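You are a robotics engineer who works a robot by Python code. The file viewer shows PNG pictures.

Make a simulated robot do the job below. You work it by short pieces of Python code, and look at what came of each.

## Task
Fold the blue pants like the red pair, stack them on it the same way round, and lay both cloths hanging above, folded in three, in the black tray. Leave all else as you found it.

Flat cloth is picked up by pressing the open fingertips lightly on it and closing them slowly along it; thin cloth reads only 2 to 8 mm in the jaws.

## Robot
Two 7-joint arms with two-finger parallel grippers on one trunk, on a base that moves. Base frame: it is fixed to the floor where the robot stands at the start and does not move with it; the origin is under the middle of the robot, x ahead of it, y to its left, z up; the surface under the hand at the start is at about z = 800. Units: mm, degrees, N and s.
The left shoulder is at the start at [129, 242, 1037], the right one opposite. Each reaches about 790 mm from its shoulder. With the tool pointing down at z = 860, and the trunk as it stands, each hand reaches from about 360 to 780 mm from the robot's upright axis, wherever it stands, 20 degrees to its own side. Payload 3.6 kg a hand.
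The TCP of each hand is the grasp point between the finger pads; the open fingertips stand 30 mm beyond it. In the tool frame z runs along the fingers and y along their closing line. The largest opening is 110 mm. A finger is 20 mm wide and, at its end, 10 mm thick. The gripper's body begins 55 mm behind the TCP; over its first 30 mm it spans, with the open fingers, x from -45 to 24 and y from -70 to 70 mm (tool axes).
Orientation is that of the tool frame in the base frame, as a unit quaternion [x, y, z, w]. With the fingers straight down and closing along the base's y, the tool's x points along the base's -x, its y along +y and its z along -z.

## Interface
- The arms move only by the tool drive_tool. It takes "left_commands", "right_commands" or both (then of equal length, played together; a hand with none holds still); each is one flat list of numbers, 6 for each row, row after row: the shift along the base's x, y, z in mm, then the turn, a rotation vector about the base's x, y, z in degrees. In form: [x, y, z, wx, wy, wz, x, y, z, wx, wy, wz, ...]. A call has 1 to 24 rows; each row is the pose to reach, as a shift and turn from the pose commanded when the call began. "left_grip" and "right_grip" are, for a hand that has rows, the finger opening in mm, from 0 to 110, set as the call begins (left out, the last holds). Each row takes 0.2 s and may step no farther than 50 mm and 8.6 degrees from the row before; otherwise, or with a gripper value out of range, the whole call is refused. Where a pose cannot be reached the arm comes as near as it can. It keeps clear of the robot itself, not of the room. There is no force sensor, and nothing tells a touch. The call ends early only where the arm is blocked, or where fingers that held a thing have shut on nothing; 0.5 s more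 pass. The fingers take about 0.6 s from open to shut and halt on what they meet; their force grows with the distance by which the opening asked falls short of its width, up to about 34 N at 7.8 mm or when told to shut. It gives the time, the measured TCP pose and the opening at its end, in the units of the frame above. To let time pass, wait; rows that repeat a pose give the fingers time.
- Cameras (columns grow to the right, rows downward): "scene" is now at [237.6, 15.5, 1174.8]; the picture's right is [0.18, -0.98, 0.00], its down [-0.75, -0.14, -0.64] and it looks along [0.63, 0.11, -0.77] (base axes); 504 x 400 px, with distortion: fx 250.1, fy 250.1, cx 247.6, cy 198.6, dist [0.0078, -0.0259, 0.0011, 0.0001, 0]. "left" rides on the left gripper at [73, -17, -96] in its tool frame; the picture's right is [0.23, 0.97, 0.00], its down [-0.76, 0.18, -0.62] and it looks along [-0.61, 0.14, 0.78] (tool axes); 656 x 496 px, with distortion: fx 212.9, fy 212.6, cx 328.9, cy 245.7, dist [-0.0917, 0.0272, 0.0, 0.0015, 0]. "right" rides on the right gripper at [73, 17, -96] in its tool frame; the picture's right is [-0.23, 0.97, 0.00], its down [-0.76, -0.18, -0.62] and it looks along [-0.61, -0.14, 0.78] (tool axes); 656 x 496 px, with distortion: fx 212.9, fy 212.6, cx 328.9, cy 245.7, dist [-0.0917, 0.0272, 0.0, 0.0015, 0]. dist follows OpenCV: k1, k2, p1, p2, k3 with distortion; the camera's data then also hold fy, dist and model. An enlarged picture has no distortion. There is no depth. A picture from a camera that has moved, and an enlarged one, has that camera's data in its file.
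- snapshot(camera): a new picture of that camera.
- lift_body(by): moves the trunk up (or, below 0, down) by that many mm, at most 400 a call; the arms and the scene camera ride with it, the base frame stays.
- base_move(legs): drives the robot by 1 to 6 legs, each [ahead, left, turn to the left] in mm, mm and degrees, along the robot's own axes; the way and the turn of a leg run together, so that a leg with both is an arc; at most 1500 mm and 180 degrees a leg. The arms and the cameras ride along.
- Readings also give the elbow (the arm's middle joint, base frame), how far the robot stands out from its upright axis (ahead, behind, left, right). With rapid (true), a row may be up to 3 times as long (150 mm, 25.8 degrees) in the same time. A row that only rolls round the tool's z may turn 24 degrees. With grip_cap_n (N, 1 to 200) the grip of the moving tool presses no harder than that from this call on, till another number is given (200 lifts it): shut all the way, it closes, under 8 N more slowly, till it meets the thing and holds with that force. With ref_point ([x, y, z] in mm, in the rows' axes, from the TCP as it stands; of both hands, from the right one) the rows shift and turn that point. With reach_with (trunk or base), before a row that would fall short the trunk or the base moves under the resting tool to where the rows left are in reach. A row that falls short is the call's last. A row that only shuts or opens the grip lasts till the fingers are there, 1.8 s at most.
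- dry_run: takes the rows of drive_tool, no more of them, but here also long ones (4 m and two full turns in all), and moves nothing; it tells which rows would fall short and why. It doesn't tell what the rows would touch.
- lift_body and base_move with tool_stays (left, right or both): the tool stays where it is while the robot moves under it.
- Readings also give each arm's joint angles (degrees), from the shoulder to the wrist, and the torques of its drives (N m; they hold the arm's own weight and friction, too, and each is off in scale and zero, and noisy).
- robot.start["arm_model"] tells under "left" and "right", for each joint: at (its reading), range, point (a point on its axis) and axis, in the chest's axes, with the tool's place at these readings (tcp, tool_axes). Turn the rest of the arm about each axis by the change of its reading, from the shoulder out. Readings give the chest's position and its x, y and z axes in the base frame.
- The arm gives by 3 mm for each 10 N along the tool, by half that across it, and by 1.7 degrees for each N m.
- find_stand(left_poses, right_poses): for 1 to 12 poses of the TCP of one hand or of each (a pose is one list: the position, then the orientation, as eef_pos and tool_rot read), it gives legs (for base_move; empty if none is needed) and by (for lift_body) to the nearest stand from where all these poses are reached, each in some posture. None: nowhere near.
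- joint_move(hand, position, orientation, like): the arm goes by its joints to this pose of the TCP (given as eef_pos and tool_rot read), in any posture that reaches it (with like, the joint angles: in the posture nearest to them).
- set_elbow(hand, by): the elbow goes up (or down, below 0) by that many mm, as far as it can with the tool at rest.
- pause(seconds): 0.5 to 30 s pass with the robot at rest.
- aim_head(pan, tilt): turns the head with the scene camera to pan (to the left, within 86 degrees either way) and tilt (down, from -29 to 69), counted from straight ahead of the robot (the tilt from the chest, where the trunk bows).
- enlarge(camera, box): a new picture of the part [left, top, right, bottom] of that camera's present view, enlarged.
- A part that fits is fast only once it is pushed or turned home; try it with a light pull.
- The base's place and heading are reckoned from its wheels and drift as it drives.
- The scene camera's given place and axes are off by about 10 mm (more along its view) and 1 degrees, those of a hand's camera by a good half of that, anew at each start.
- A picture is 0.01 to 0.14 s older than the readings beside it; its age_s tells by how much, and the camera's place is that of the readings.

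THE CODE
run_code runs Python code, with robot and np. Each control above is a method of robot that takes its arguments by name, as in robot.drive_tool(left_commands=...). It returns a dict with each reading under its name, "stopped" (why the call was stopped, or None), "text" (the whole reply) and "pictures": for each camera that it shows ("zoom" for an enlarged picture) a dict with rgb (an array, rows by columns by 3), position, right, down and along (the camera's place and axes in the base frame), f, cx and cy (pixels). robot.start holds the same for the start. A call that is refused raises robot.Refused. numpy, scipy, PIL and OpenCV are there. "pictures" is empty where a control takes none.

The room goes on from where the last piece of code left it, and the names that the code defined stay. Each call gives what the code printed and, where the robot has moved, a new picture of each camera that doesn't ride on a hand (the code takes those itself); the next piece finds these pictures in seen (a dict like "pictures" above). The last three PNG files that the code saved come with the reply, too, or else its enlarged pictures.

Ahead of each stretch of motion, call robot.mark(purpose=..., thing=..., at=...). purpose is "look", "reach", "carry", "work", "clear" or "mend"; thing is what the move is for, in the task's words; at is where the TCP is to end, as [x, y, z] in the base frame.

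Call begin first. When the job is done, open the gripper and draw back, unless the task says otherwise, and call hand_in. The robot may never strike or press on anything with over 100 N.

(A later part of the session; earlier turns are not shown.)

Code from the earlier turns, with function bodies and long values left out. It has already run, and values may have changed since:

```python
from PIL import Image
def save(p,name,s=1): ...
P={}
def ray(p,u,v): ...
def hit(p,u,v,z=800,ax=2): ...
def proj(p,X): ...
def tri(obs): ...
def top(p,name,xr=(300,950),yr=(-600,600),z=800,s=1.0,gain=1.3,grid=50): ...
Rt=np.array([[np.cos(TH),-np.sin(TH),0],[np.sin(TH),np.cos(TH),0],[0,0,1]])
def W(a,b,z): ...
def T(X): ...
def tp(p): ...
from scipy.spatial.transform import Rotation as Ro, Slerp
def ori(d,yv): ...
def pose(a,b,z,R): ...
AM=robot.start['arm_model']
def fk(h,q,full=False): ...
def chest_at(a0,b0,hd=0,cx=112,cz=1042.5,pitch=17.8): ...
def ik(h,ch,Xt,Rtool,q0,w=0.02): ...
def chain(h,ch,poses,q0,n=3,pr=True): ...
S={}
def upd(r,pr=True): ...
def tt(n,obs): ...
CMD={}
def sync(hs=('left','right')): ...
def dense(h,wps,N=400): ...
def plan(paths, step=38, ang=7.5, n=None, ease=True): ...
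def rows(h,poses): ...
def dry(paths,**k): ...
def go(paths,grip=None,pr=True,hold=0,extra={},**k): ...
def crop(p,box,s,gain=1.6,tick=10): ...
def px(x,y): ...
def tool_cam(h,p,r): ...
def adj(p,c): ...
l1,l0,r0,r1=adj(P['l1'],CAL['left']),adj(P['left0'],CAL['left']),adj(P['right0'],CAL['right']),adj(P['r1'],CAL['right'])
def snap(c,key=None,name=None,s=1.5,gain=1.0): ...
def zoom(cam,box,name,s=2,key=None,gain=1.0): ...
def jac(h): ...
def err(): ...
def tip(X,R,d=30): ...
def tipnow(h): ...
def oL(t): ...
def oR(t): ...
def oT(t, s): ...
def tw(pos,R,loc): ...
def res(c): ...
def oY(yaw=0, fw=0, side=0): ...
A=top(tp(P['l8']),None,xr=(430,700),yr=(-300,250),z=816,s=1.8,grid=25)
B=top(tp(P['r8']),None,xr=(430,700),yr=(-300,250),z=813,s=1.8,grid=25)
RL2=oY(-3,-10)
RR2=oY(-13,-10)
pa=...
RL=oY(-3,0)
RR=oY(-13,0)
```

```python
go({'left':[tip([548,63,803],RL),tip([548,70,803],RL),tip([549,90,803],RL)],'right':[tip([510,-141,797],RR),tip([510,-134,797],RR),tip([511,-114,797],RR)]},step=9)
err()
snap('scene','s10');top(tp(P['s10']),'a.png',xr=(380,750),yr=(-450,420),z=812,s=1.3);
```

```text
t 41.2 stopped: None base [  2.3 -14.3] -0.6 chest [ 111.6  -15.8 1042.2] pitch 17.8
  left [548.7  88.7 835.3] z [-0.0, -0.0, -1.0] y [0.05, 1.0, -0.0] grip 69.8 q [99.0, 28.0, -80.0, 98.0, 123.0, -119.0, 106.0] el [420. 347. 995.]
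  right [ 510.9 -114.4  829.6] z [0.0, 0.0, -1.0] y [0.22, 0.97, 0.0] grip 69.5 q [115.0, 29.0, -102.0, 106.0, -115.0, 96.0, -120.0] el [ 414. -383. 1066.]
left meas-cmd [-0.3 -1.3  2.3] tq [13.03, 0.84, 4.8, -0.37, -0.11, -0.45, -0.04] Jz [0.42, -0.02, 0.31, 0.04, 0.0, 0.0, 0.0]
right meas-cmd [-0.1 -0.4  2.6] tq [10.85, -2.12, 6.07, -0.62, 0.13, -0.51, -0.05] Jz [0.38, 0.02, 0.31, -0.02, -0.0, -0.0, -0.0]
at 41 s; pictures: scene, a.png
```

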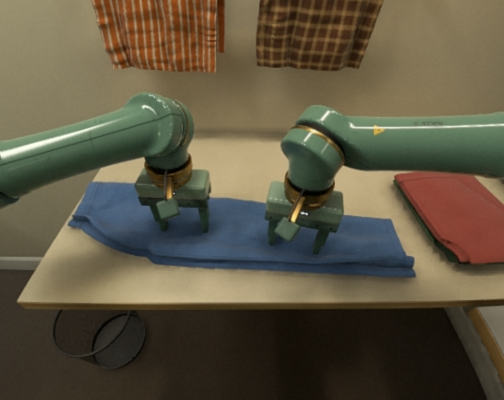

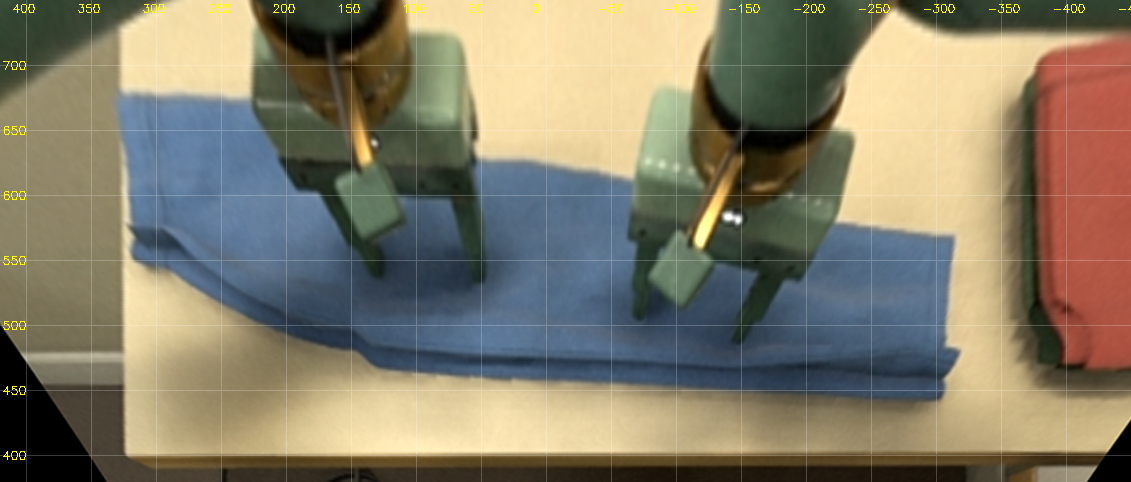

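```python
go({'left':[tip([550,134,803],RL)],'right':[tip([513,-70,797],RR)]},step=14)
print('cabinet foot',T(hit(l1,777/1.5,305/1.5,0)),T(hit(l0,820/1.5,285/1.5,0)))
tt('knob',[(l0,920/1.5,229/1.5),(l1,863/1.5,261/1.5)])
snap('scene','s11');top(tp(P['s11']),'a.png',xr=(380,750),yr=(-450,420),z=810,s=1.3);
snap('left','l11','b.png');snap('right','r11','c.png');
```

```text
t 42.7 stopped: None base [  2.3 -14.3] -0.6 chest [ 111.7  -15.8 1042.1] pitch 17.8
  left [549.7 133.5 835.3] z [0.0, -0.0, -1.0] y [0.05, 1.0, -0.0] grip 69.8 q [98.0, 36.0, -79.0, 101.0, 123.0, -119.0, 102.0] el [402. 381. 995.]
  right [512.9 -70.5 829.7] z [0.0, 0.01, -1.0] y [0.22, 0.97, 0.01] grip 69.5 q [114.0, 21.0, -101.0, 101.0, -115.0, 96.0, -118.0] el [ 428. -344. 1065.]
cabinet foot [ 824.3 1378.4    0. ] [ 824.2 1377.3    0. ]
knob [ 598.4 1369.8  140.2] [0.9 0.9]
at 43 s; pictures: scene, a.png, b.png, c.png
```

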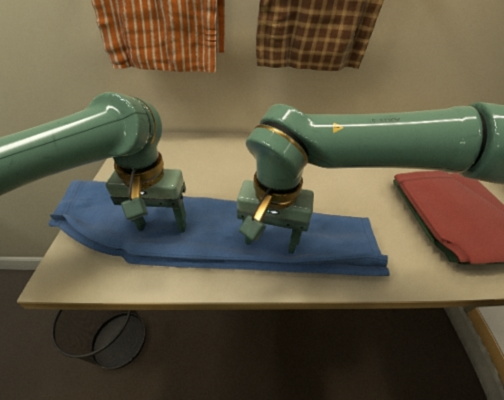

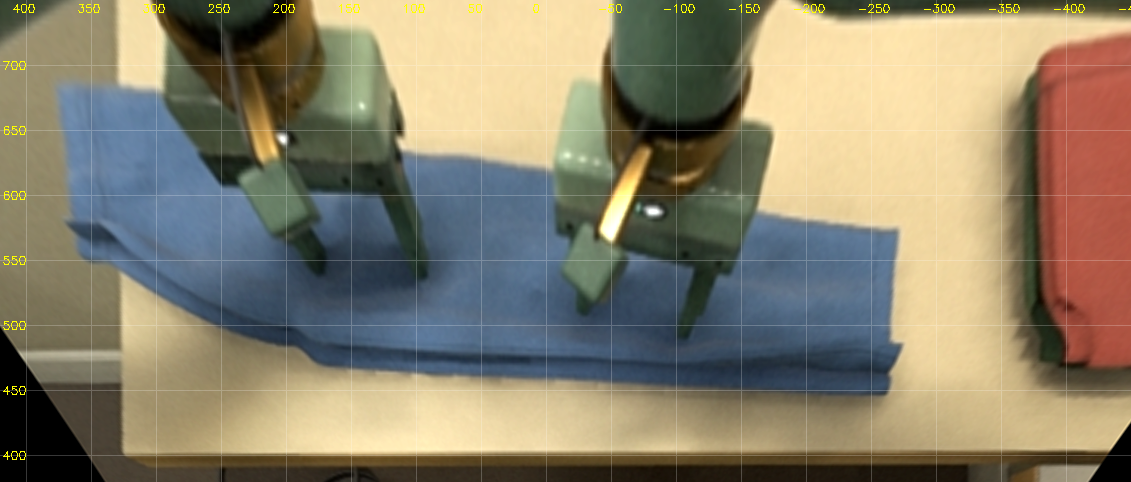

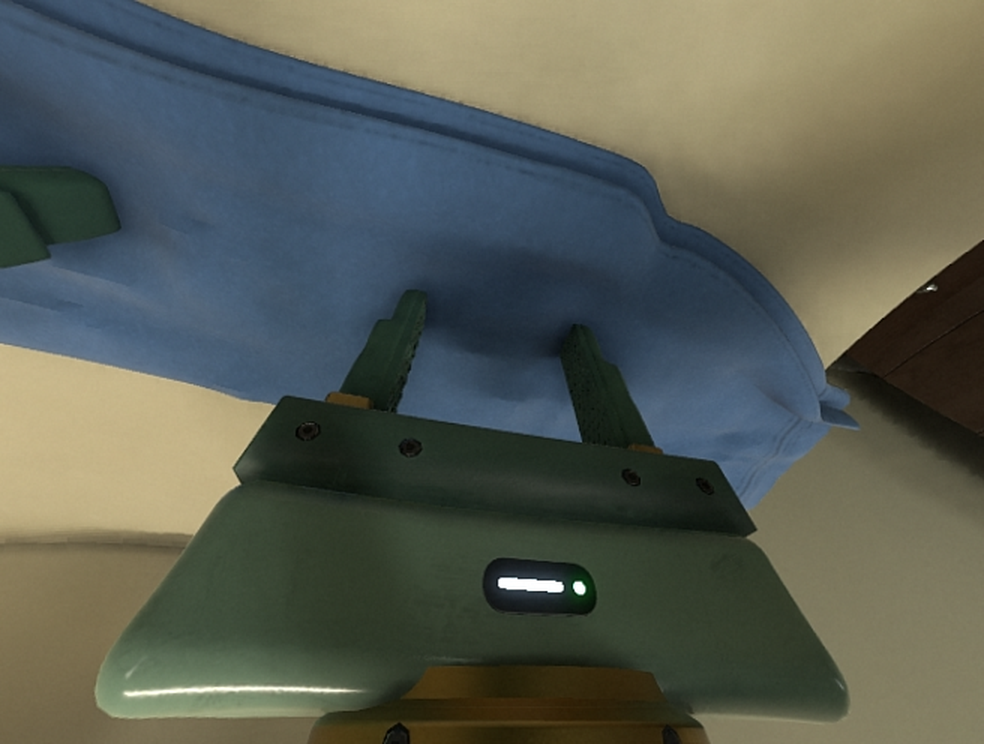

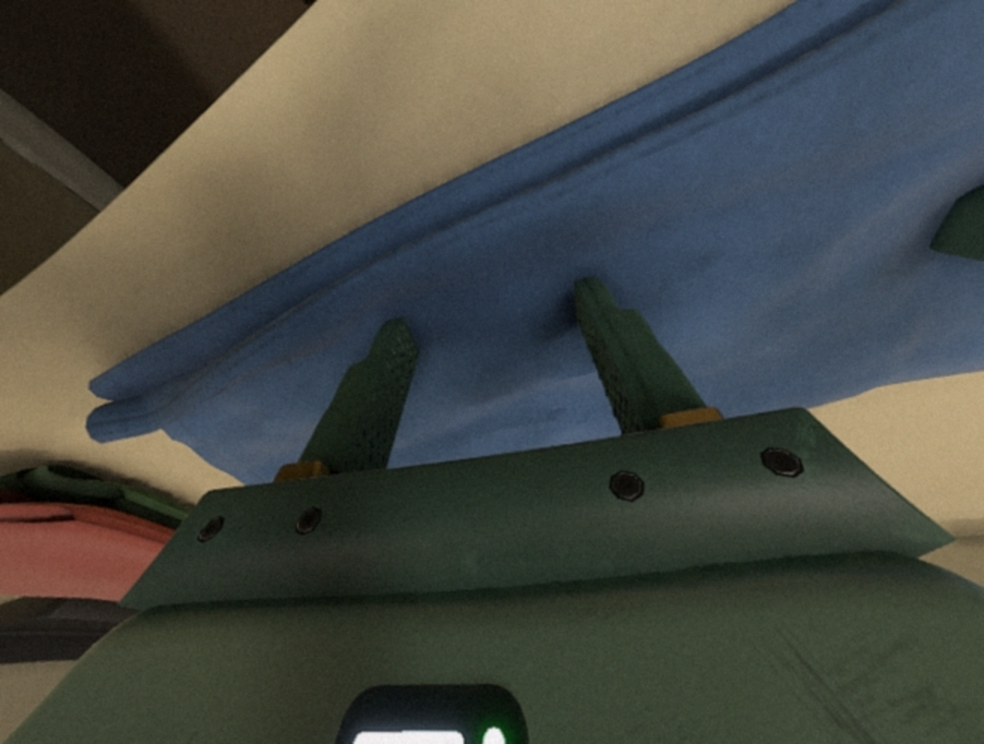

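```python
ch=chest_at(2,-14)
chain('right',ch,[tip([512,-250,800],oY(-3,0,9)),tip([517,-110,940],oY(-3,0,-10)),tip([525,40,825],oY(-3,0,-40))],S['right_joint angles'])
chain('left',ch,[CMD['left'],tip([505,400,840],oY(-3,0,-55))],S['left_joint angles'])
ch=chest_at(102,-14)
chain('left',ch,[tip([605,400,840],oY(-3,0,-55)),tip([605,335,803],oY(-3,0,-60)),tip([597,135,980],oY(-3,0,-10)),tip([588,-65,850],oY(-3,0,35))],S['left_joint angles'])
RRh=oY(-3,0,9)
pa={'left':[tip([549,140,850],oY(-3,0,-3)),tip([525,270,880],oY(-3,0,-25)),tip([505,405,855],oY(-3,0,-55))],
    'right':[tip([513,-78,840],oY(-11,0,1)),tip([513,-170,858],oY(-6,0,5)),tip([513,-250,835],RRh)]}
dry(pa)
robot.mark(purpose='reach',thing='hems of the blue pants',at=list(W(513,-255,828)))
go(pa,grip={'right':42})
snap('right','r12','c.png');snap('scene','s12');
A=top(tp(P['s12']),None,xr=(400,700),yr=(-400,400),z=808,s=1.3)
B=top(tp(P['r12']),None,xr=(400,700),yr=(-400,400),z=802,s=1.3)
Image.fromarray(np.vstack([A,B])).save('a.png')
top(tp(P['r12']),'b.png',xr=(430,600),yr=(-330,-170),z=800,s=4,grid=10);
```

```text
right [ 511.8 -254.7  829.6] err 0 [ 115.   57. -103.  113. -110.   89. -149.] elbow [ 324. -503. 1055.]
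   right [ 517.3 -104.8  969.5] err 0 [ 135.   20. -103.   96. -107.  116. -144.] elbow [ 405. -337. 1169.]
   right [526.   59.3 848. ] err 28 [ 109.  -20.  -99.   56. -159.  154. -169.] elbow [ 416. -122. 1039.]
   left [550. 134. 833.] err 0 [  98.   35.  -79.  101.  123. -119.  102.] elbow [402. 381. 994.]
   left [506.3 424.5 857.2] err 16 [  45.   61.   -6.   76.  161. -133.   53.] elbow [228. 498. 911.]
   left [606.3 424.5 857.2] err 16 [  45.   61.   -6.   76.  161. -133.   53.] elbow [328. 498. 911.]
   left [606.4 360.9 818. ] err 0 [  40.   52.   -5.   79.  160. -130.   53.] elbow [333. 473. 871.]
   left [ 597.3  140.2 1009.5] err 0 [ 108.   38.  -60.  107.  159. -141.  124.] elbow [ 492.  402. 1054.]
   left [587.1 -82.2 874.6] err 4 [ 114.  -20.  -99.   64.  161. -156.  146.] elbow [ 514.   94. 1064.]
11 rows: left hand would fall short: row 10, 11 (row 10: joint 5 at its end (1 is at the shoulder); short by 16.0 mm and 3.0 degrees; another posture of the arm reaches the last pose; with reach_with the robot looks for a place from which the rows are in reach)
t 45.5 stopped: None base [  2.3 -14.3] -0.6 chest [ 112.4  -15.  1042.3] pitch 17.8
  left [510.2 398.3 884.6] z [-0.04, -0.75, -0.67] y [0.03, 0.67, -0.75] grip 69.8 q [56.0, 68.0, -22.0, 80.0, 164.0, -127.0, 54.0] el [235. 510. 951.]
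  right [ 512.9 -246.1  869.1] z [0.01, 0.15, -0.99] y [0.06, 0.99, 0.15] grip 42.5 q [120.0, 55.0, -101.0, 112.0, -108.0, 94.0, -149.0] el [ 327. -497. 1074.]
at 46 s; pictures: scene, c.png, a.png, b.png
```

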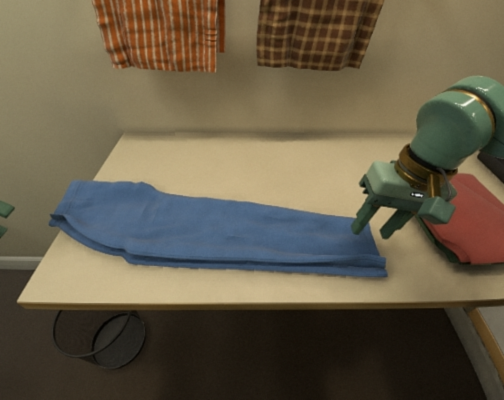

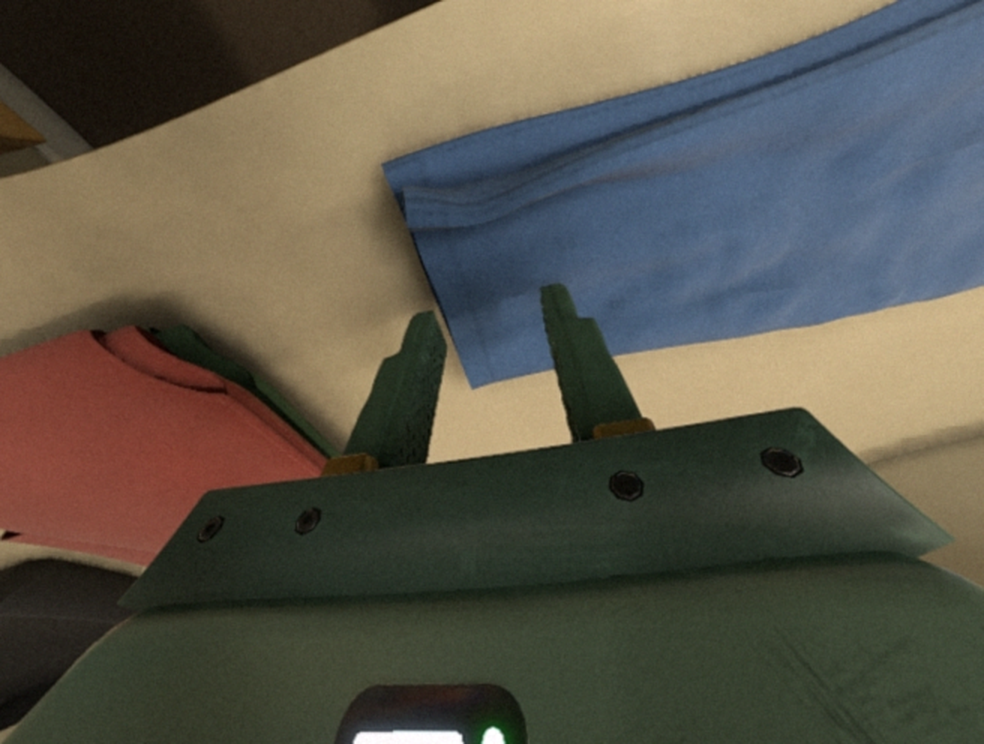

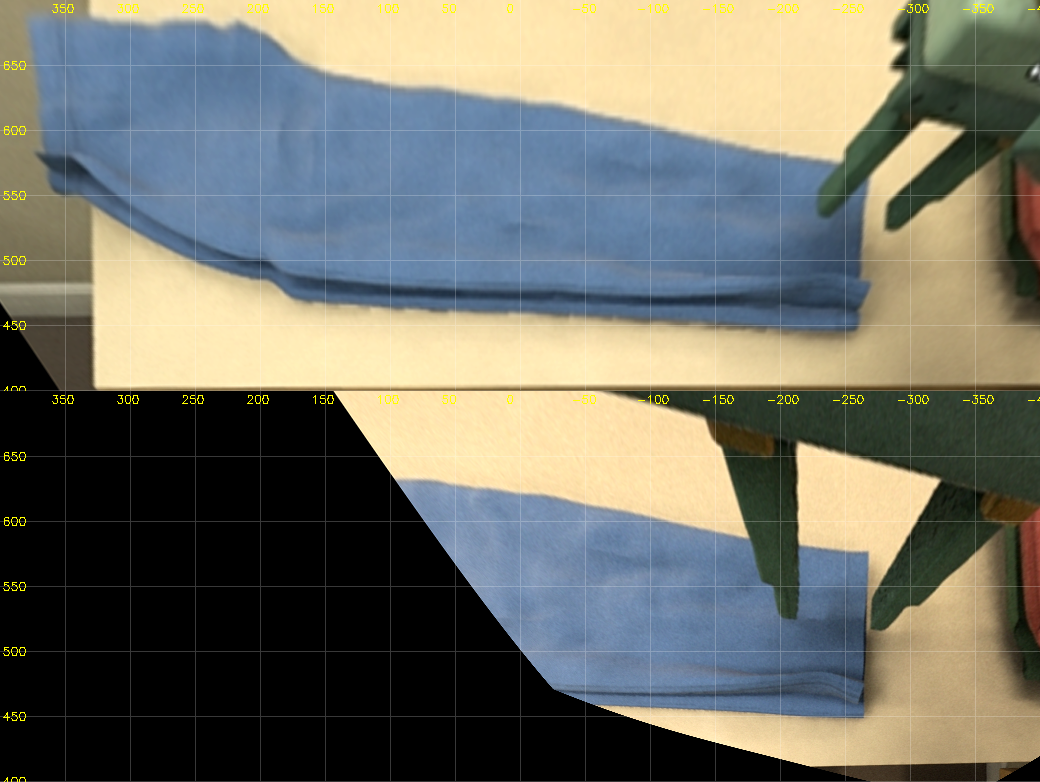

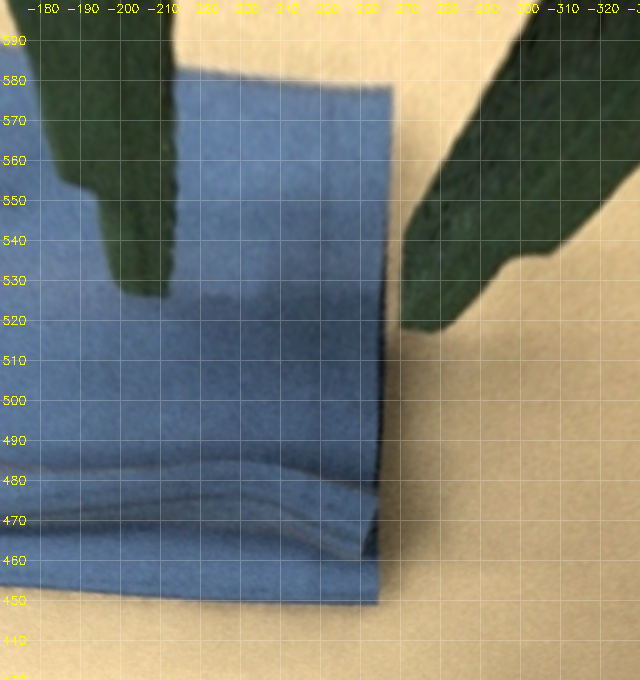

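```python
print(S['text'][:400])
sync()
def go(paths,grip=None,pr=True,hold=0,extra={},check=True,**k):
    pl=plan(paths,**k)
    for h in pl: pl[h]+= [pl[h][-1]]*hold
    N=len(next(iter(pl.values())));nc=int(np.ceil(N/24));per=int(np.ceil(N/nc))
    if check and N>2:
        idx=np.unique(np.linspace(0,N-1,min(N,24)).round().astype(int))
        t=robot.dry_run(**{h+'_commands':rows(h,[p[i] for i in idx]) for h,p in pl.items()})['text']
        if 'every row is in reach' not in t: raise RuntimeError('not moved: '+t)
    for i in range(0,N,per):
        kw={h+'_commands':rows(h,p[i:i+per]) for h,p in pl.items()}
        if grip and i==0: kw.update({h+'_grip':g for h,g in grip.items()})
        r=robot.drive_tool(**kw,**extra)
        bad=bool(r['stopped']) or 'short' in r['text']
        upd(r,pr and (i+per>=N or bad))
        if bad:
            print('STOP',[l for l in r['text'].split('\n') if not l.startswith(('left_','right_','chest','trunk','robot x','stands','head'))]);sync(pl.keys());return r
        for h,p in pl.items(): CMD[h]=p[i:i+per][-1]
    return r
RRh=oY(-2,0,7)
go({'right':[tip([513,-250,815],RRh),tip([513,-250,794.5],RRh)]},step=13)
err()
zoom('right',[230,110,440,290],'b.png',s=1.4,gain=1.5);
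for sd in [-15,-25,-30]:
    dry({'right':[tip([514,-220,870],oY(-2,0,5)),tip([518,-105,935],oY(-2,0,-5)),tip([523,0,880],oY(-2,0,sd*.8)),tip([525,38,820],oY(-2,0,sd))]})
```

```text
time: 45.5
left_eef_pos: [435.8, 478.6, 884.6]
left_tool_rot: [-0.055, 0.911, -0.408, 0.024]
left_grip_width: 69.8
left_joint angles: [55.5, 67.7, -21.6, 80.4, 163.9, -127.4, 53.9]
left_joint torques: [10.14, 8.49, 6.04, 1.23, 0.69, 0.42, 0.06]
left_elbow: [146.2, 542.0, 951.1]
left hand out of reach, approached as far as the arm can: row 10 (row 10: joint 5 at its end (1 is at the shoulder); shor
t 47.0 stopped: None base [  2.3 -14.3] -0.6 chest [ 111.6  -15.  1042.7] pitch 17.7
  left [509.8 398.2 884.5] z [-0.04, -0.75, -0.67] y [0.03, 0.67, -0.75] grip 69.8 q [56.0, 68.0, -22.0, 80.0, 164.0, -127.0, 54.0] el [235. 510. 951.]
  right [ 512.5 -253.4  828.4] z [0.0, 0.11, -0.99] y [0.03, 0.99, 0.11] grip 42.5 q [116.0, 54.0, -104.0, 112.0, -112.0, 91.0, -149.0] el [ 330. -497. 1058.]
left meas-cmd [-0.4 -0.1 -0.1] tq [9.34, 8.83, 6.13, 1.19, 0.76, 0.45, 0.03] Jz [0.38, 0.14, 0.31, 0.07, 0.14, 0.1, 0.0]
right meas-cmd [-0.3  0.3  4.1] tq [8.7, -2.02, 4.41, -0.81, -0.42, -0.45, -0.04] Jz [0.38, 0.0, 0.32, -0.01, 0.01, -0.01, -0.0]
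12 rows: every row is in reach
12 rows: every row is in reach
13 rows: every row is in reach
at 47 s; pictures: scene, b.png
```

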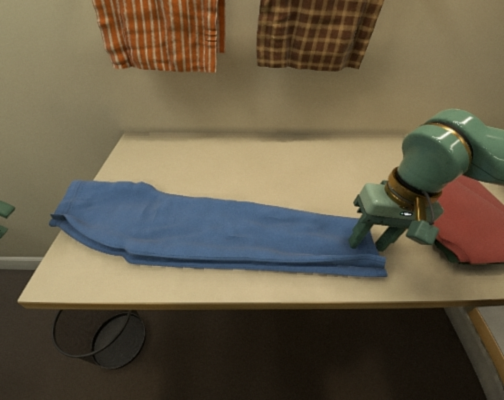

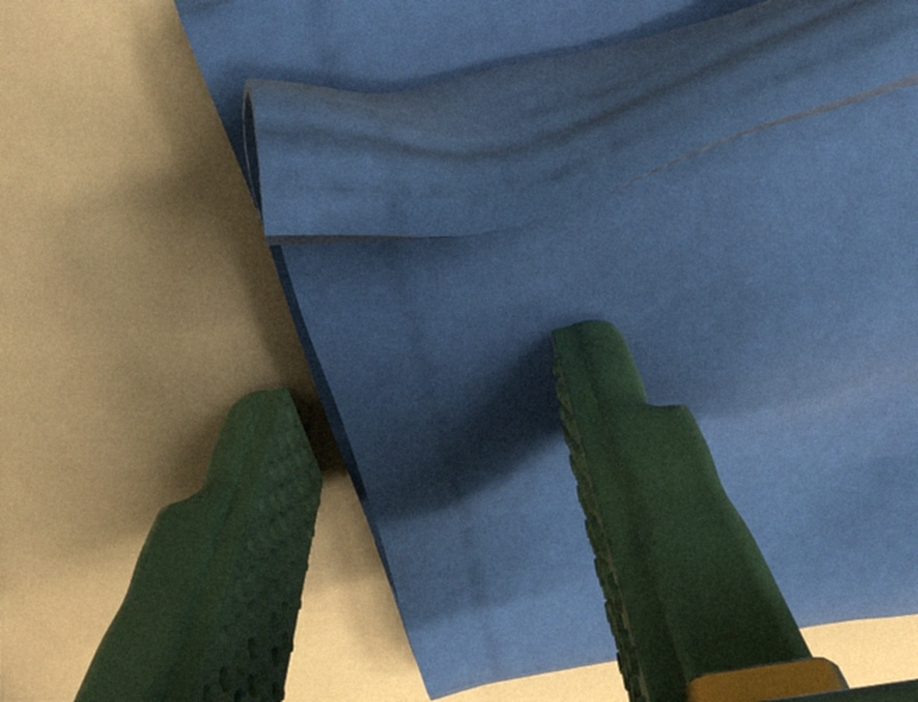

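```python
robot.mark(purpose='work',thing='blue pants: fold the hems in',at=list(W(525,52,847)))
go({'right':[tip([513.5,-235,797],RRh)]},n=3,grip={'right':0},hold=2,check=False,extra={'grip_cap_n':30})
err()
zoom('right',[230,110,440,290],'b.png',s=1.4,gain=1.5);snap('scene','s13');top(tp(P['s13']),'a.png',xr=(400,700),yr=(-400,400),z=808,s=1.3);
```

```text
t 48.2 stopped: None base [  2.3 -14.2] -0.6 chest [ 111.9  -14.8 1042.5] pitch 17.8
  left [510.  398.8 885. ] z [-0.04, -0.75, -0.67] y [0.03, 0.67, -0.75] grip 69.8 q [56.0, 68.0, -22.0, 80.0, 164.0, -127.0, 54.0] el [235. 510. 952.]
  right [ 513.5 -237.8  829. ] z [0.01, 0.12, -0.99] y [0.04, 0.99, 0.12] grip 3.8 q [115.0, 53.0, -103.0, 112.0, -112.0, 90.0, -147.0] el [ 337. -490. 1058.]
left meas-cmd [-0.2  0.4  0.4] tq [9.39, 8.81, 6.26, 1.06, 0.73, 0.48, 0.01] Jz [0.38, 0.14, 0.31, 0.07, 0.14, 0.1, 0.0]
right meas-cmd [0.1 0.8 2.2] tq [10.15, -2.09, 6.06, -1.41, -0.19, -0.28, -0.07] Jz [0.38, 0.0, 0.32, -0.01, 0.01, -0.01, -0.0]
at 48 s; pictures: scene, b.png, a.png
```

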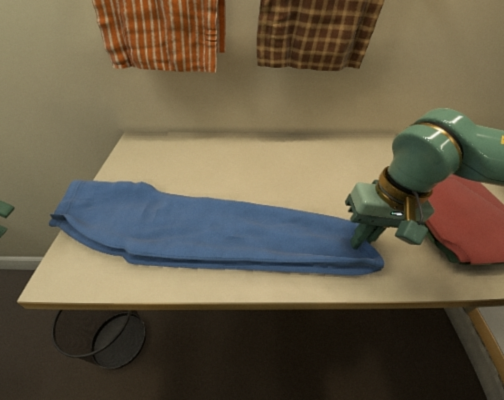

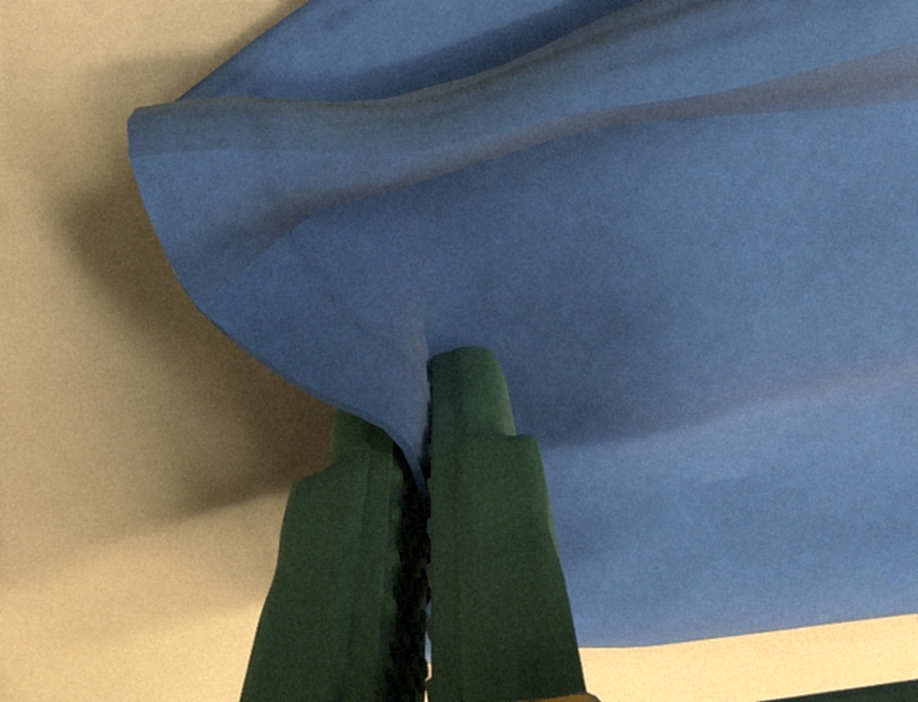

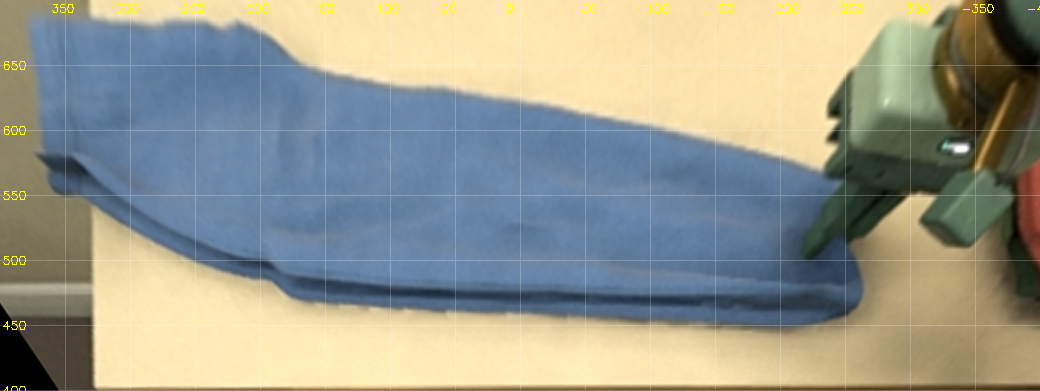

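```python
go({'right':[tip([514,-220,845],oY(-2,0,5)),tip([516,-168,900],oY(-2,0,0)),tip([519,-90,922],oY(-2,0,-9)),tip([522,-25,895],oY(-2,0,-20)),tip([524,14,856],oY(-2,0,-27))]},step=28)
snap('right','r14','b.png');snap('scene','s14','a.png',2);snap('left','l14','c.png');
```

```text
t 51.4 stopped: None base [  2.3 -14.3] -0.6 chest [ 112.3  -15.  1042.4] pitch 17.8
  left [510.4 398.4 885. ] z [-0.04, -0.75, -0.67] y [0.03, 0.67, -0.75] grip 69.8 q [56.0, 68.0, -22.0, 80.0, 164.0, -127.0, 54.0] el [235. 510. 952.]
  right [524.3  28.1 883.1] z [-0.01, -0.45, -0.89] y [0.03, 0.89, -0.45] grip 3.8 q [127.0, -17.0, -115.0, 62.0, -109.0, 123.0, -150.0] el [ 407. -141. 1121.]
at 52 s; pictures: scene, b.png, a.png, c.png
```

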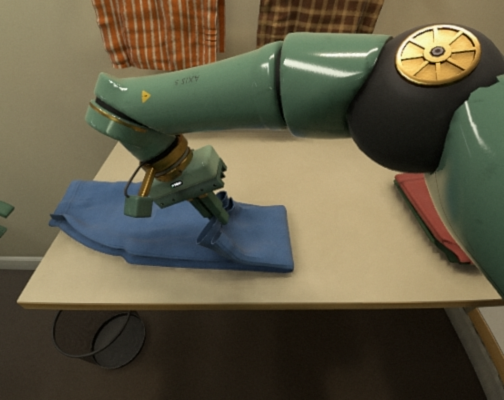

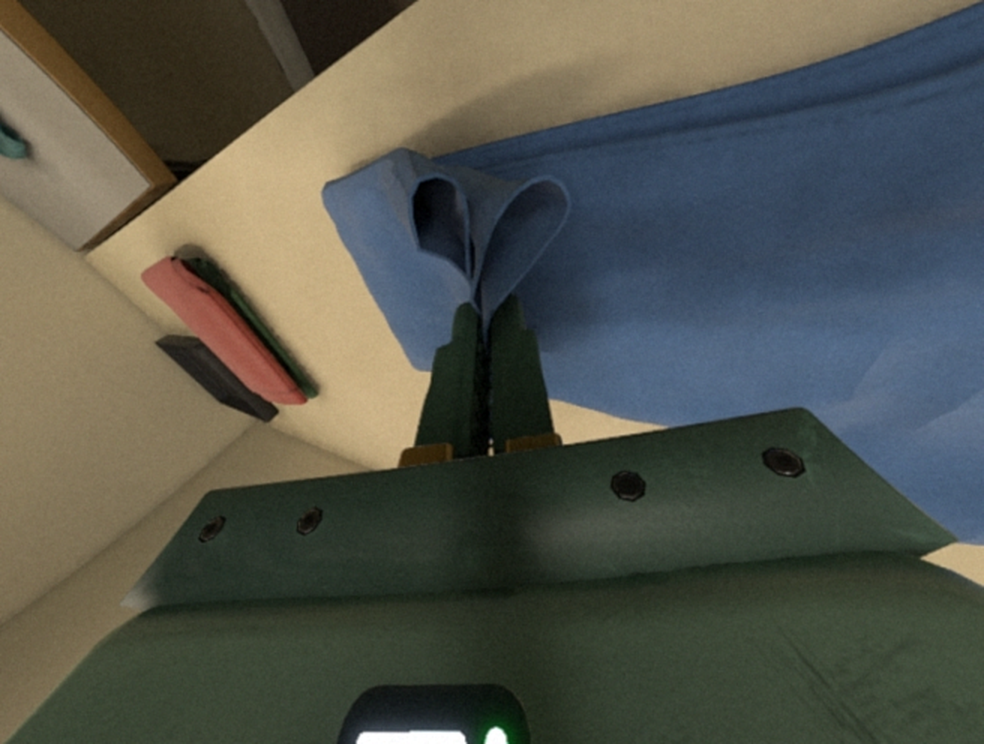

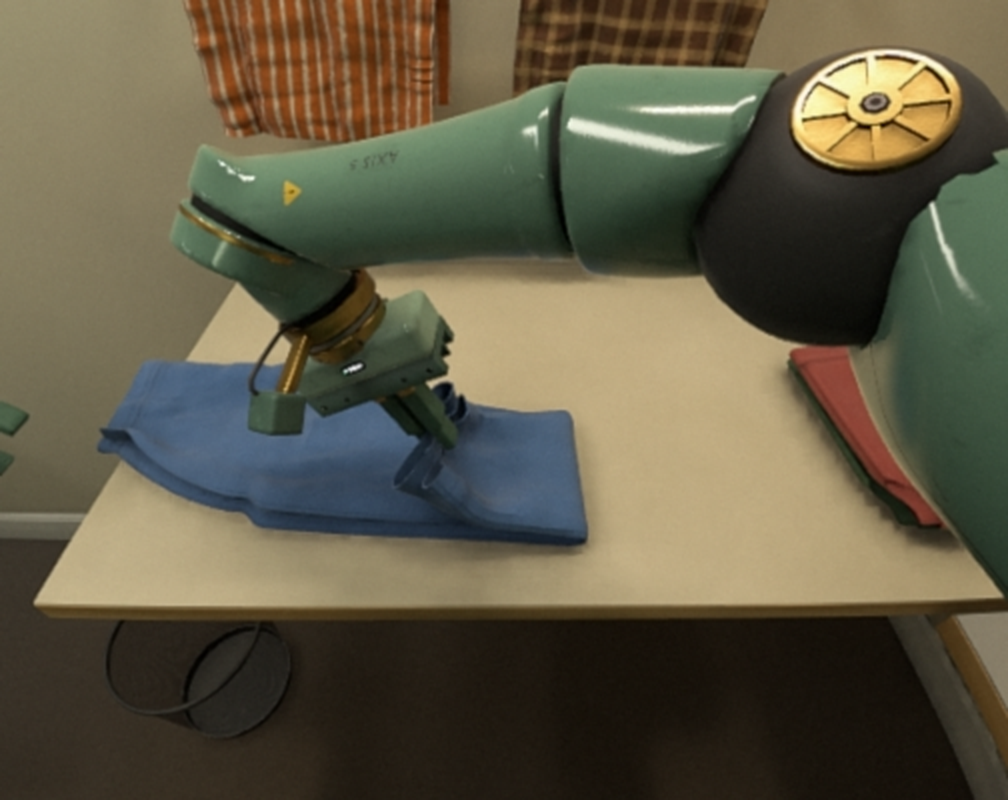

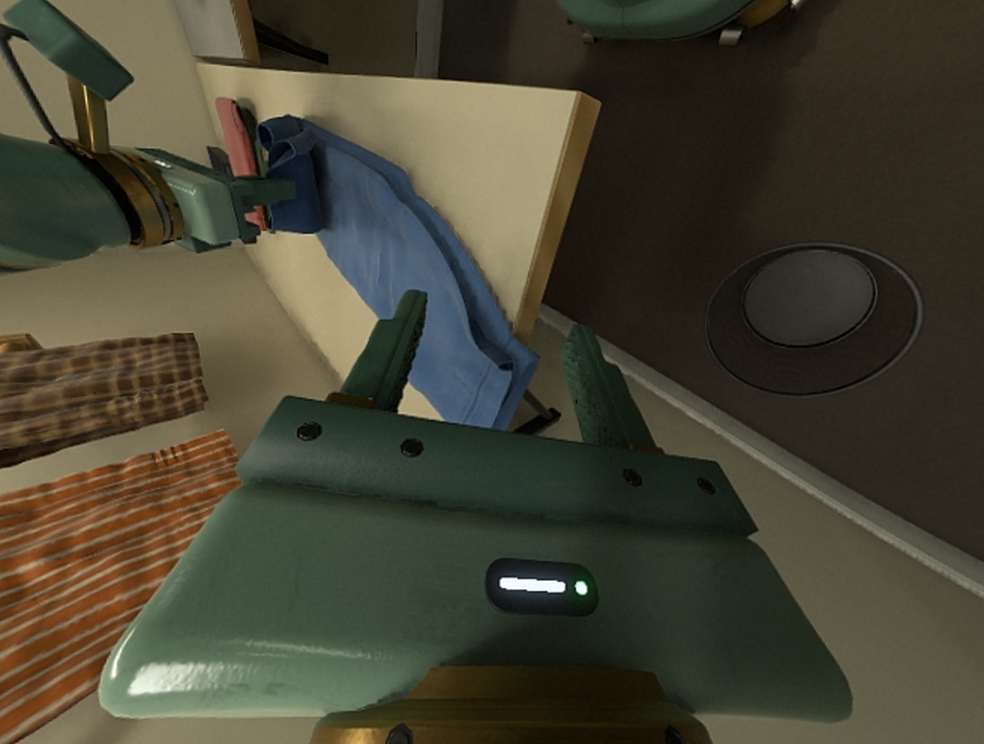

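```python
top(tp(P['s14']),'a.png',xr=(400,700),yr=(-200,400),z=815,s=1.6);
tt('fold far',[(P['s14'],568/2,412/2),(P['r14'],418/1.5,370/1.5)])
tt('fold near',[(P['s14'],586/2,536/2),(P['r14'],324/1.5,190/1.5)])
tt('waist near low',[(P['s14'],100/2,447/2),(P['l14'],538/1.5,358/1.5)])
tt('waist near top',[(P['s14'],101/2,430/2),(P['l14'],513/1.5,371/1.5)])
print(T(hit(P['l14'],582/1.5,91/1.5,800)),T(hit(P['l14'],514/1.5,333/1.5,800)))
```

```text
fold far [ 604.7 -104.4  811. ] [0.9 0.9]
fold near [ 460.5 -104.2  813. ] [1.7 1.7]
waist near low [560.2 363.8 800.8] [2. 2.]
waist near top [569.  358.3 817.6] [1.1 1.1]
[406.2 338.  800. ] [552.8 337.4 800. ]
at 52 s; pictures: a.png
```

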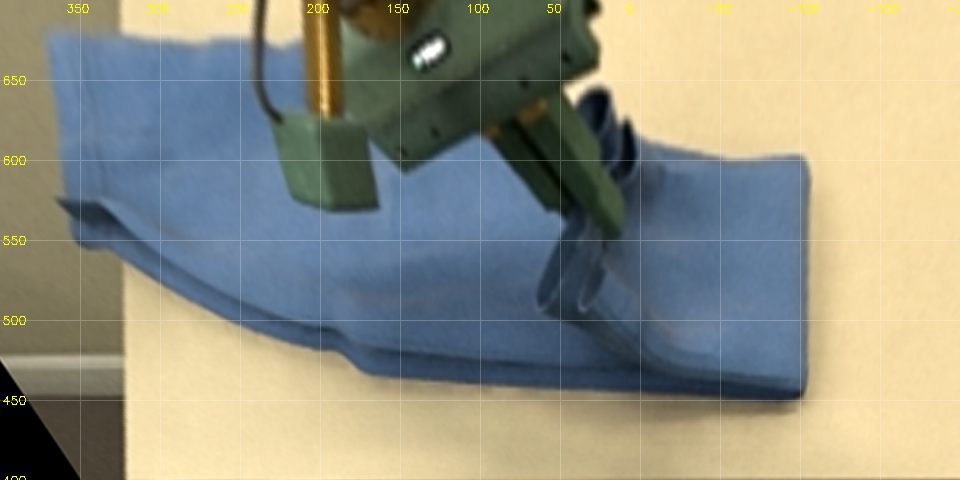

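```python
go({'right':[tip([525,29,835],oY(-2,0,-30)),tip([525.5,37,815],oY(-2,0,-30))]},step=14)
robot.mark(purpose='clear',thing='blue pants',at=list(W(500,-150,930)))
go({'right':[tip([526,42,819],oY(-2,0,-28)),tip([526,62,826],oY(-2,0,-20)),tip([524,75,850],oY(-2,0,-12)),tip([520,55,885],oY(-2,0,-5))]},step=14,grip={'right':26})
snap('right','r15','b.png');snap('scene','s15','a.png',2);zoom('left',[140,50,300,200],'c.png',s=1.4,gain=1.6);
```

```text
t 53.1 stopped: None base [  2.3 -14.3] -0.6 chest [ 112.   -15.  1043.5] pitch 17.7
  left [510.4 398.5 884.7] z [-0.04, -0.75, -0.67] y [0.03, 0.67, -0.75] grip 69.8 q [56.0, 68.0, -22.0, 80.0, 164.0, -127.0, 54.0] el [235. 510. 952.]
  right [525.7  52.2 840.1] z [-0.02, -0.5, -0.87] y [0.03, 0.87, -0.5] grip 4.0 q [114.0, -24.0, -109.0, 49.0, -132.0, 135.0, -159.0] el [ 404. -110. 1057.]
t 55.3 stopped: None base [  2.3 -14.3] -0.6 chest [ 112.3  -14.9 1042.3] pitch 17.8
  left [510.  398.7 884.9] z [-0.04, -0.75, -0.67] y [0.03, 0.67, -0.75] grip 69.8 q [56.0, 68.0, -22.0, 80.0, 164.0, -127.0, 54.0] el [235. 510. 952.]
  right [520.2  57.9 915.5] z [-0.0, -0.09, -1.0] y [0.04, 1.0, -0.09] grip 26.0 q [114.0, -6.0, -85.0, 73.0, -130.0, 125.0, -144.0] el [ 434. -201. 1074.]
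at 55 s; pictures: scene, b.png, a.png, c.png
```

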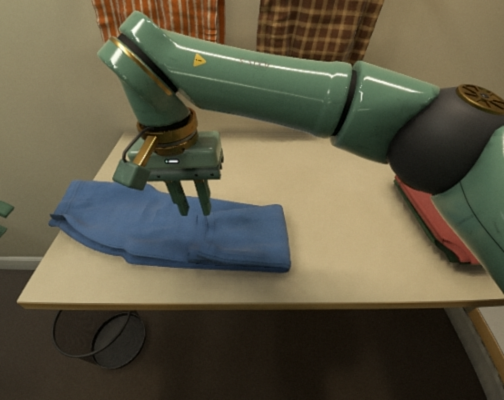

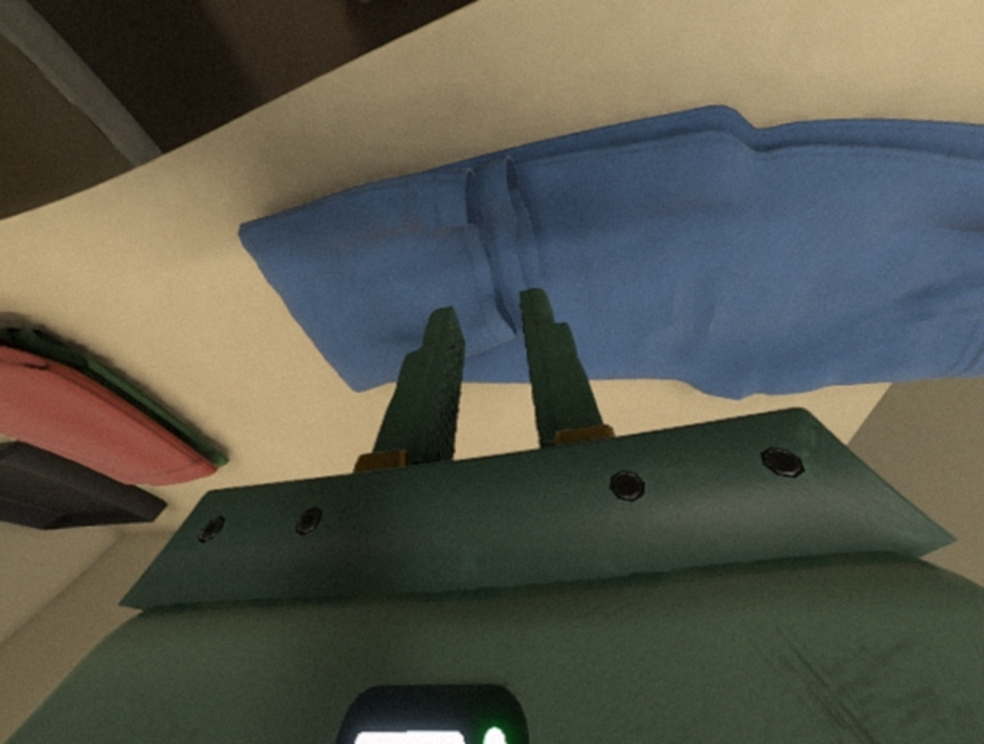

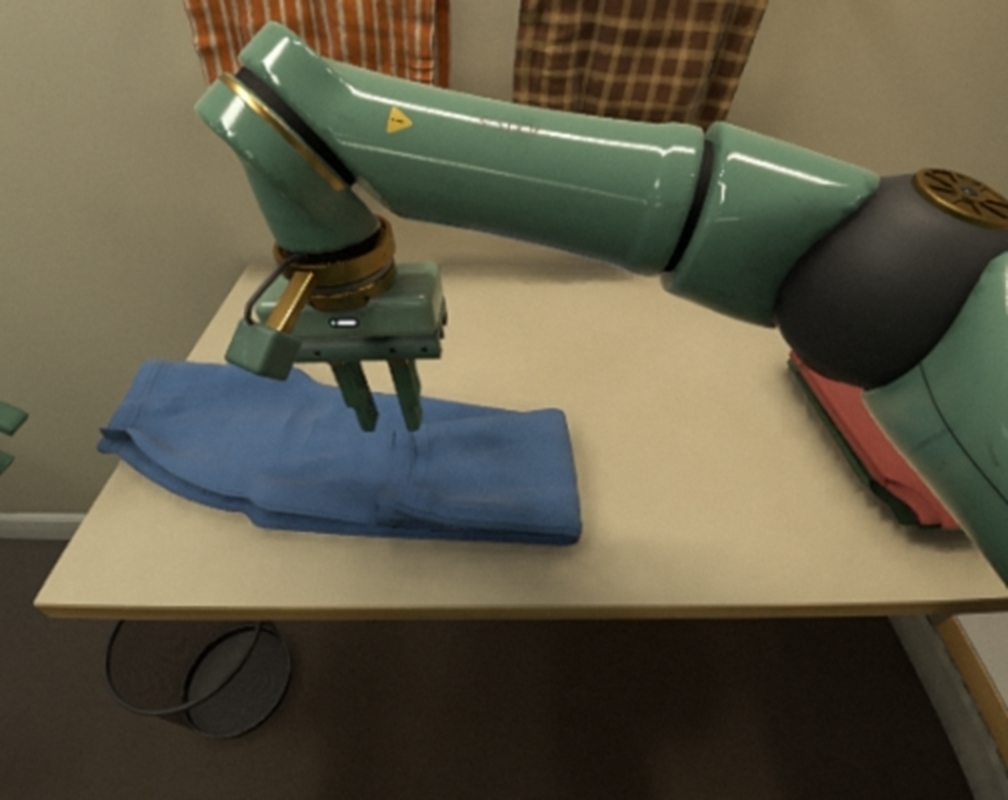

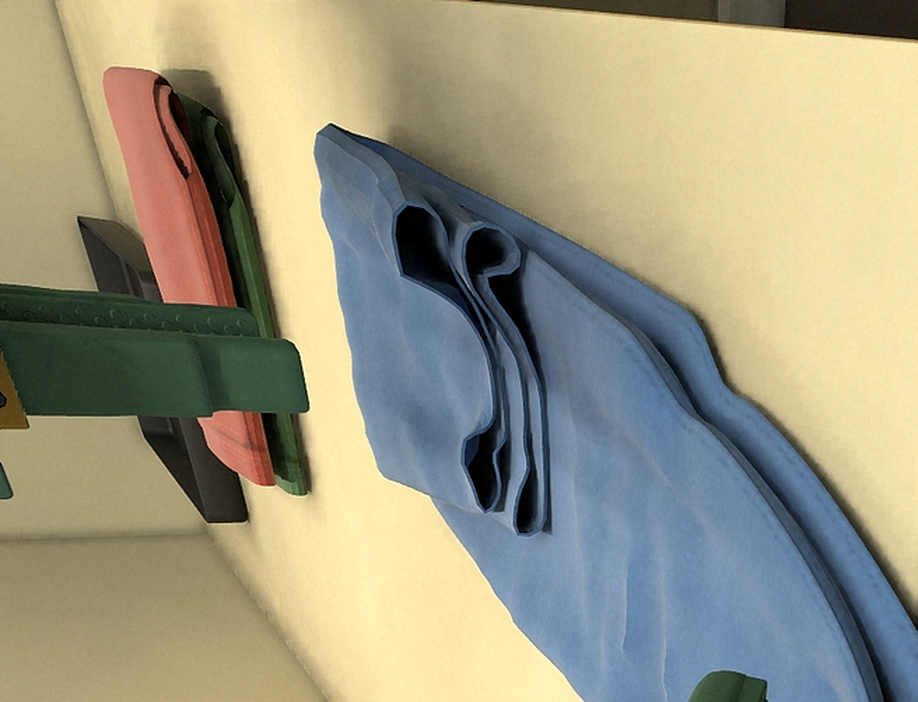

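```python
def margin(h,q):
    rg=np.array(AM[h]['range']);return np.minimum(q-rg[:,0],rg[:,1]-q)
for a0,b0 in [(120,-14),(120,-50),(120,20)]:
  ch=chest_at(a0,b0);print('stand',a0,b0)
  for fw in [0,15]:
    q,w=chain('left',ch,[tip([605,385,845],oY(-3,fw,-48)),tip([605,335,803],oY(-3,fw,-50)),tip([597,135,990],oY(-3,fw,-10)),tip([585,-65,850],oY(-3,fw,28))],S['left_joint angles'])
  chain('right',ch,[tip([560,-100,860],oY(177,0,-30)),tip([560,-80,805],oY(177,0,-30)),tip([520,-250,1060],oY(222,0,-5)),tip([470,-437,1060],oY(270,0,0)),tip([665,-437,865],oY(270,0,-35))],[114,20,-95,100,-110,100,50])
```

```text
stand 120 -14
   left [606.2 407.3 865.1] err 3 [  43.   67.   -9.   85.  161. -128.   53.] elbow [330. 513. 934.]
   left [606.2 357.9 822.3] err 0 [  36.   60.   -7.   90.  153. -121.   52.] elbow [329. 496. 895.]
   left [ 597.3  140.2 1019.5] err 0 [ 111.   40.  -62.  110.  160. -138.  125.] elbow [ 504.  409. 1067.]
   left [584.3 -79.1 876.5] err 0 [ 115.  -15.  -97.   74.  155. -145.  143.] elbow [ 542.  118. 1071.]
   left [598.4 406.9 864.4] err 0 [  23.   57.   20.   96.  148. -122.   55.] elbow [293. 495. 878.]
   left [598.4 357.6 821.6] err 0 [  21.   47.   18.  102.  139. -118.   55.] elbow [289. 464. 835.]
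   left [ 589.5  140.4 1018.5] err 0 [ 106.   42.  -53.  123.  148. -138.  131.] elbow [ 500.  417. 1047.]
   left [576.5 -78.2 875.6] err 0 [ 115.  -14.  -96.   87.  143. -146.  151.] elbow [ 545.  125. 1069.]
   right [ 559.2 -115.   886. ] err 0 [ 103.   52.  -82.  130. -106.   77.   58.] elbow [ 465. -484. 1024.]
   right [559.2 -95.  831. ] err 0 [  97.   48.  -87.  129. -114.   72.   62.] elbow [ 477. -469.  996.]
   right [ 521.7 -251.9 1089.9] err 0 [ 148.   56.  -90.  115. -101.  137.  -27.] elbow [ 402. -497. 1167.]
   right [ 470. -437. 1090.] err 43 [ 167.   86. -104.  118. -133.  161. -120.] elbow [ 283. -565. 1078.]
   right [ 682.2 -437.   889.6] err 0 [ 122.   39. -124.   49. -126.  152. -149.] elbow [ 504. -433. 1085.]
stand 120 -50
   left [606.2 407.3 865.1] err 11 [  43.   68.   -8.   79.  161. -131.   50.] elbow [328. 479. 939.]
   left [606.2 357.9 822.3] err 0 [  38.   61.   -7.   83.  157. -127.   50.] elbow [330. 464. 904.]
   left [ 597.3  140.2 1019.5] err 0 [ 114.   47.  -65.  111.  161. -136.  118.] elbow [ 480.  401. 1074.]
   left [584.3 -79.1 876.5] err 0 [ 117.   -8.  -99.   83.  154. -141.  141.] elbow [ 551.  117. 1082.]
   left [598.4 406.9 864.4] err 0 [  24.   60.   19.   89.  151. -125.   51.] elbow [294. 467. 893.]
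   left [598.4 357.6 821.6] err 0 [  21.   51.   20.   96.  143. -121.   51.] elbow [289. 439. 848.]
   left [ 589.5  140.4 1018.5] err 0 [ 104.   48.  -50.  124.  150. -139.  127.] elbow [ 478.  407. 1039.]
   left [576.5 -78.2 875.6] err 0 [ 115.   -7.  -96.   96.  144. -147.  153.] elbow [ 554.  124. 1071.]
   right [ 559.2 -115.   886. ] err 0 [ 102.   45.  -81.  128. -110.   79.   64.] elbow [ 492. -491. 1018.]
   right [559.2 -95.  831. ] err 0 [  96.   41.  -86.  126. -118.   74.   67.] elbow [ 500. -474.  988.]
   right [ 521.7 -251.9 1089.9] err 0 [145.  50. -86. 115. -98. 133. -18.] elbow [ 426. -512. 1174.]
   right [ 470. -437. 1090.] err 26 [ 167.   81. -104.  120. -128.  161. -113.] elbow [ 296. -595. 1100.]
   right [ 682.2 -437.   889.6] err 0 [ 123.   38. -122.   55. -122.  150. -140.] elbow [ 506. -465. 1089.]
stand 120 20
   left [606.2 407.3 865.1] err 0 [  44.   69.  -16.   90.  159. -118.   50.] elbow [328. 550. 943.]
   left [606.2 357.9 822.3] err 0 [  38.   63.  -14.   96.  149. -109.   48.] elbow [329. 536. 906.]
   left [ 597.3  140.2 1019.5] err 0 [ 114.   35.  -65.  109.  157. -133.  125.] elbow [ 517.  420. 1079.]
   left [584.3 -79.1 876.5] err 7 [ 110.  -20.  -90.   67.  157. -157.  151.] elbow [ 533.  128. 1046.]
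   left [598.4 406.9 864.4] err 0 [ 46.  92. -39. 103. 159. -72.  17.] elbow [ 274.  574. 1042.]
   left [598.4 357.6 821.6] err 0 [ 43.  87. -41. 108. 151. -61.  17.] elbow [ 286.  572. 1013.]
   left [ 589.5  140.4 1018.5] err 0 [ 120.   41.  -71.  121.  139. -118.  121.] elbow [ 497.  444. 1102.]
   left [576.5 -78.2 875.6] err 0 [ 112.  -20.  -93.   78.  144. -152.  152.] elbow [ 533.  128. 1055.]
   right [ 559.2 -115.   886. ] err 0 [ 105.   59.  -84.  131. -102.   77.   52.] elbow [ 437. -474. 1030.]
   right [559.2 -95.  831. ] err 0 [  98.   55.  -88.  130. -110.   70.   56.] elbow [ 451. -460. 1004.]
   right [ 521.7 -251.9 1089.9] err 0 [ 152.   61.  -94.  114. -104.  141.  -35.] elbow [ 380. -479. 1160.]
   right [ 470. -437. 1090.] err 57 [ 167.   89. -104.  114. -139.  161. -128.] elbow [ 272. -533. 1060.]
   right [ 682.2 -437.   889.6] err 0 [ 122.   38. -129.   41. -126.  153. -158.] elbow [ 507. -395. 1083.]
at 55 s; pictures: none, as the robot has not moved
```

```python
robot.mark(purpose='reach',thing='waistband of the blue pants',at=list(W(605,358,822)))
upd(robot.base_move(legs=[[112,-22,0]]));sync()
snap('left','l16','b.png');snap('scene','s16','a.png',2)
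zoom('left',[260,170,400,290],'c.png',s=1.4,gain=1.6,key='zl16');
```

```text
t 57.7 stopped: None base [115.8 -36.6] -0.4 chest [ 224.6  -38.6 1042.3] pitch 17.8
  left [622.  375.  885.3] z [-0.04, -0.75, -0.67] y [0.03, 0.67, -0.75] grip 69.8 q [56.0, 68.0, -22.0, 80.0, 164.0, -128.0, 54.0] el [347. 486. 952.]
  right [632.4  34.5 915.2] z [-0.0, -0.09, -1.0] y [0.03, 1.0, -0.09] grip 26.0 q [114.0, -6.0, -85.0, 73.0, -130.0, 126.0, -144.0] el [ 547. -223. 1074.]
at 58 s; pictures: scene, b.png, a.png, c.png
```

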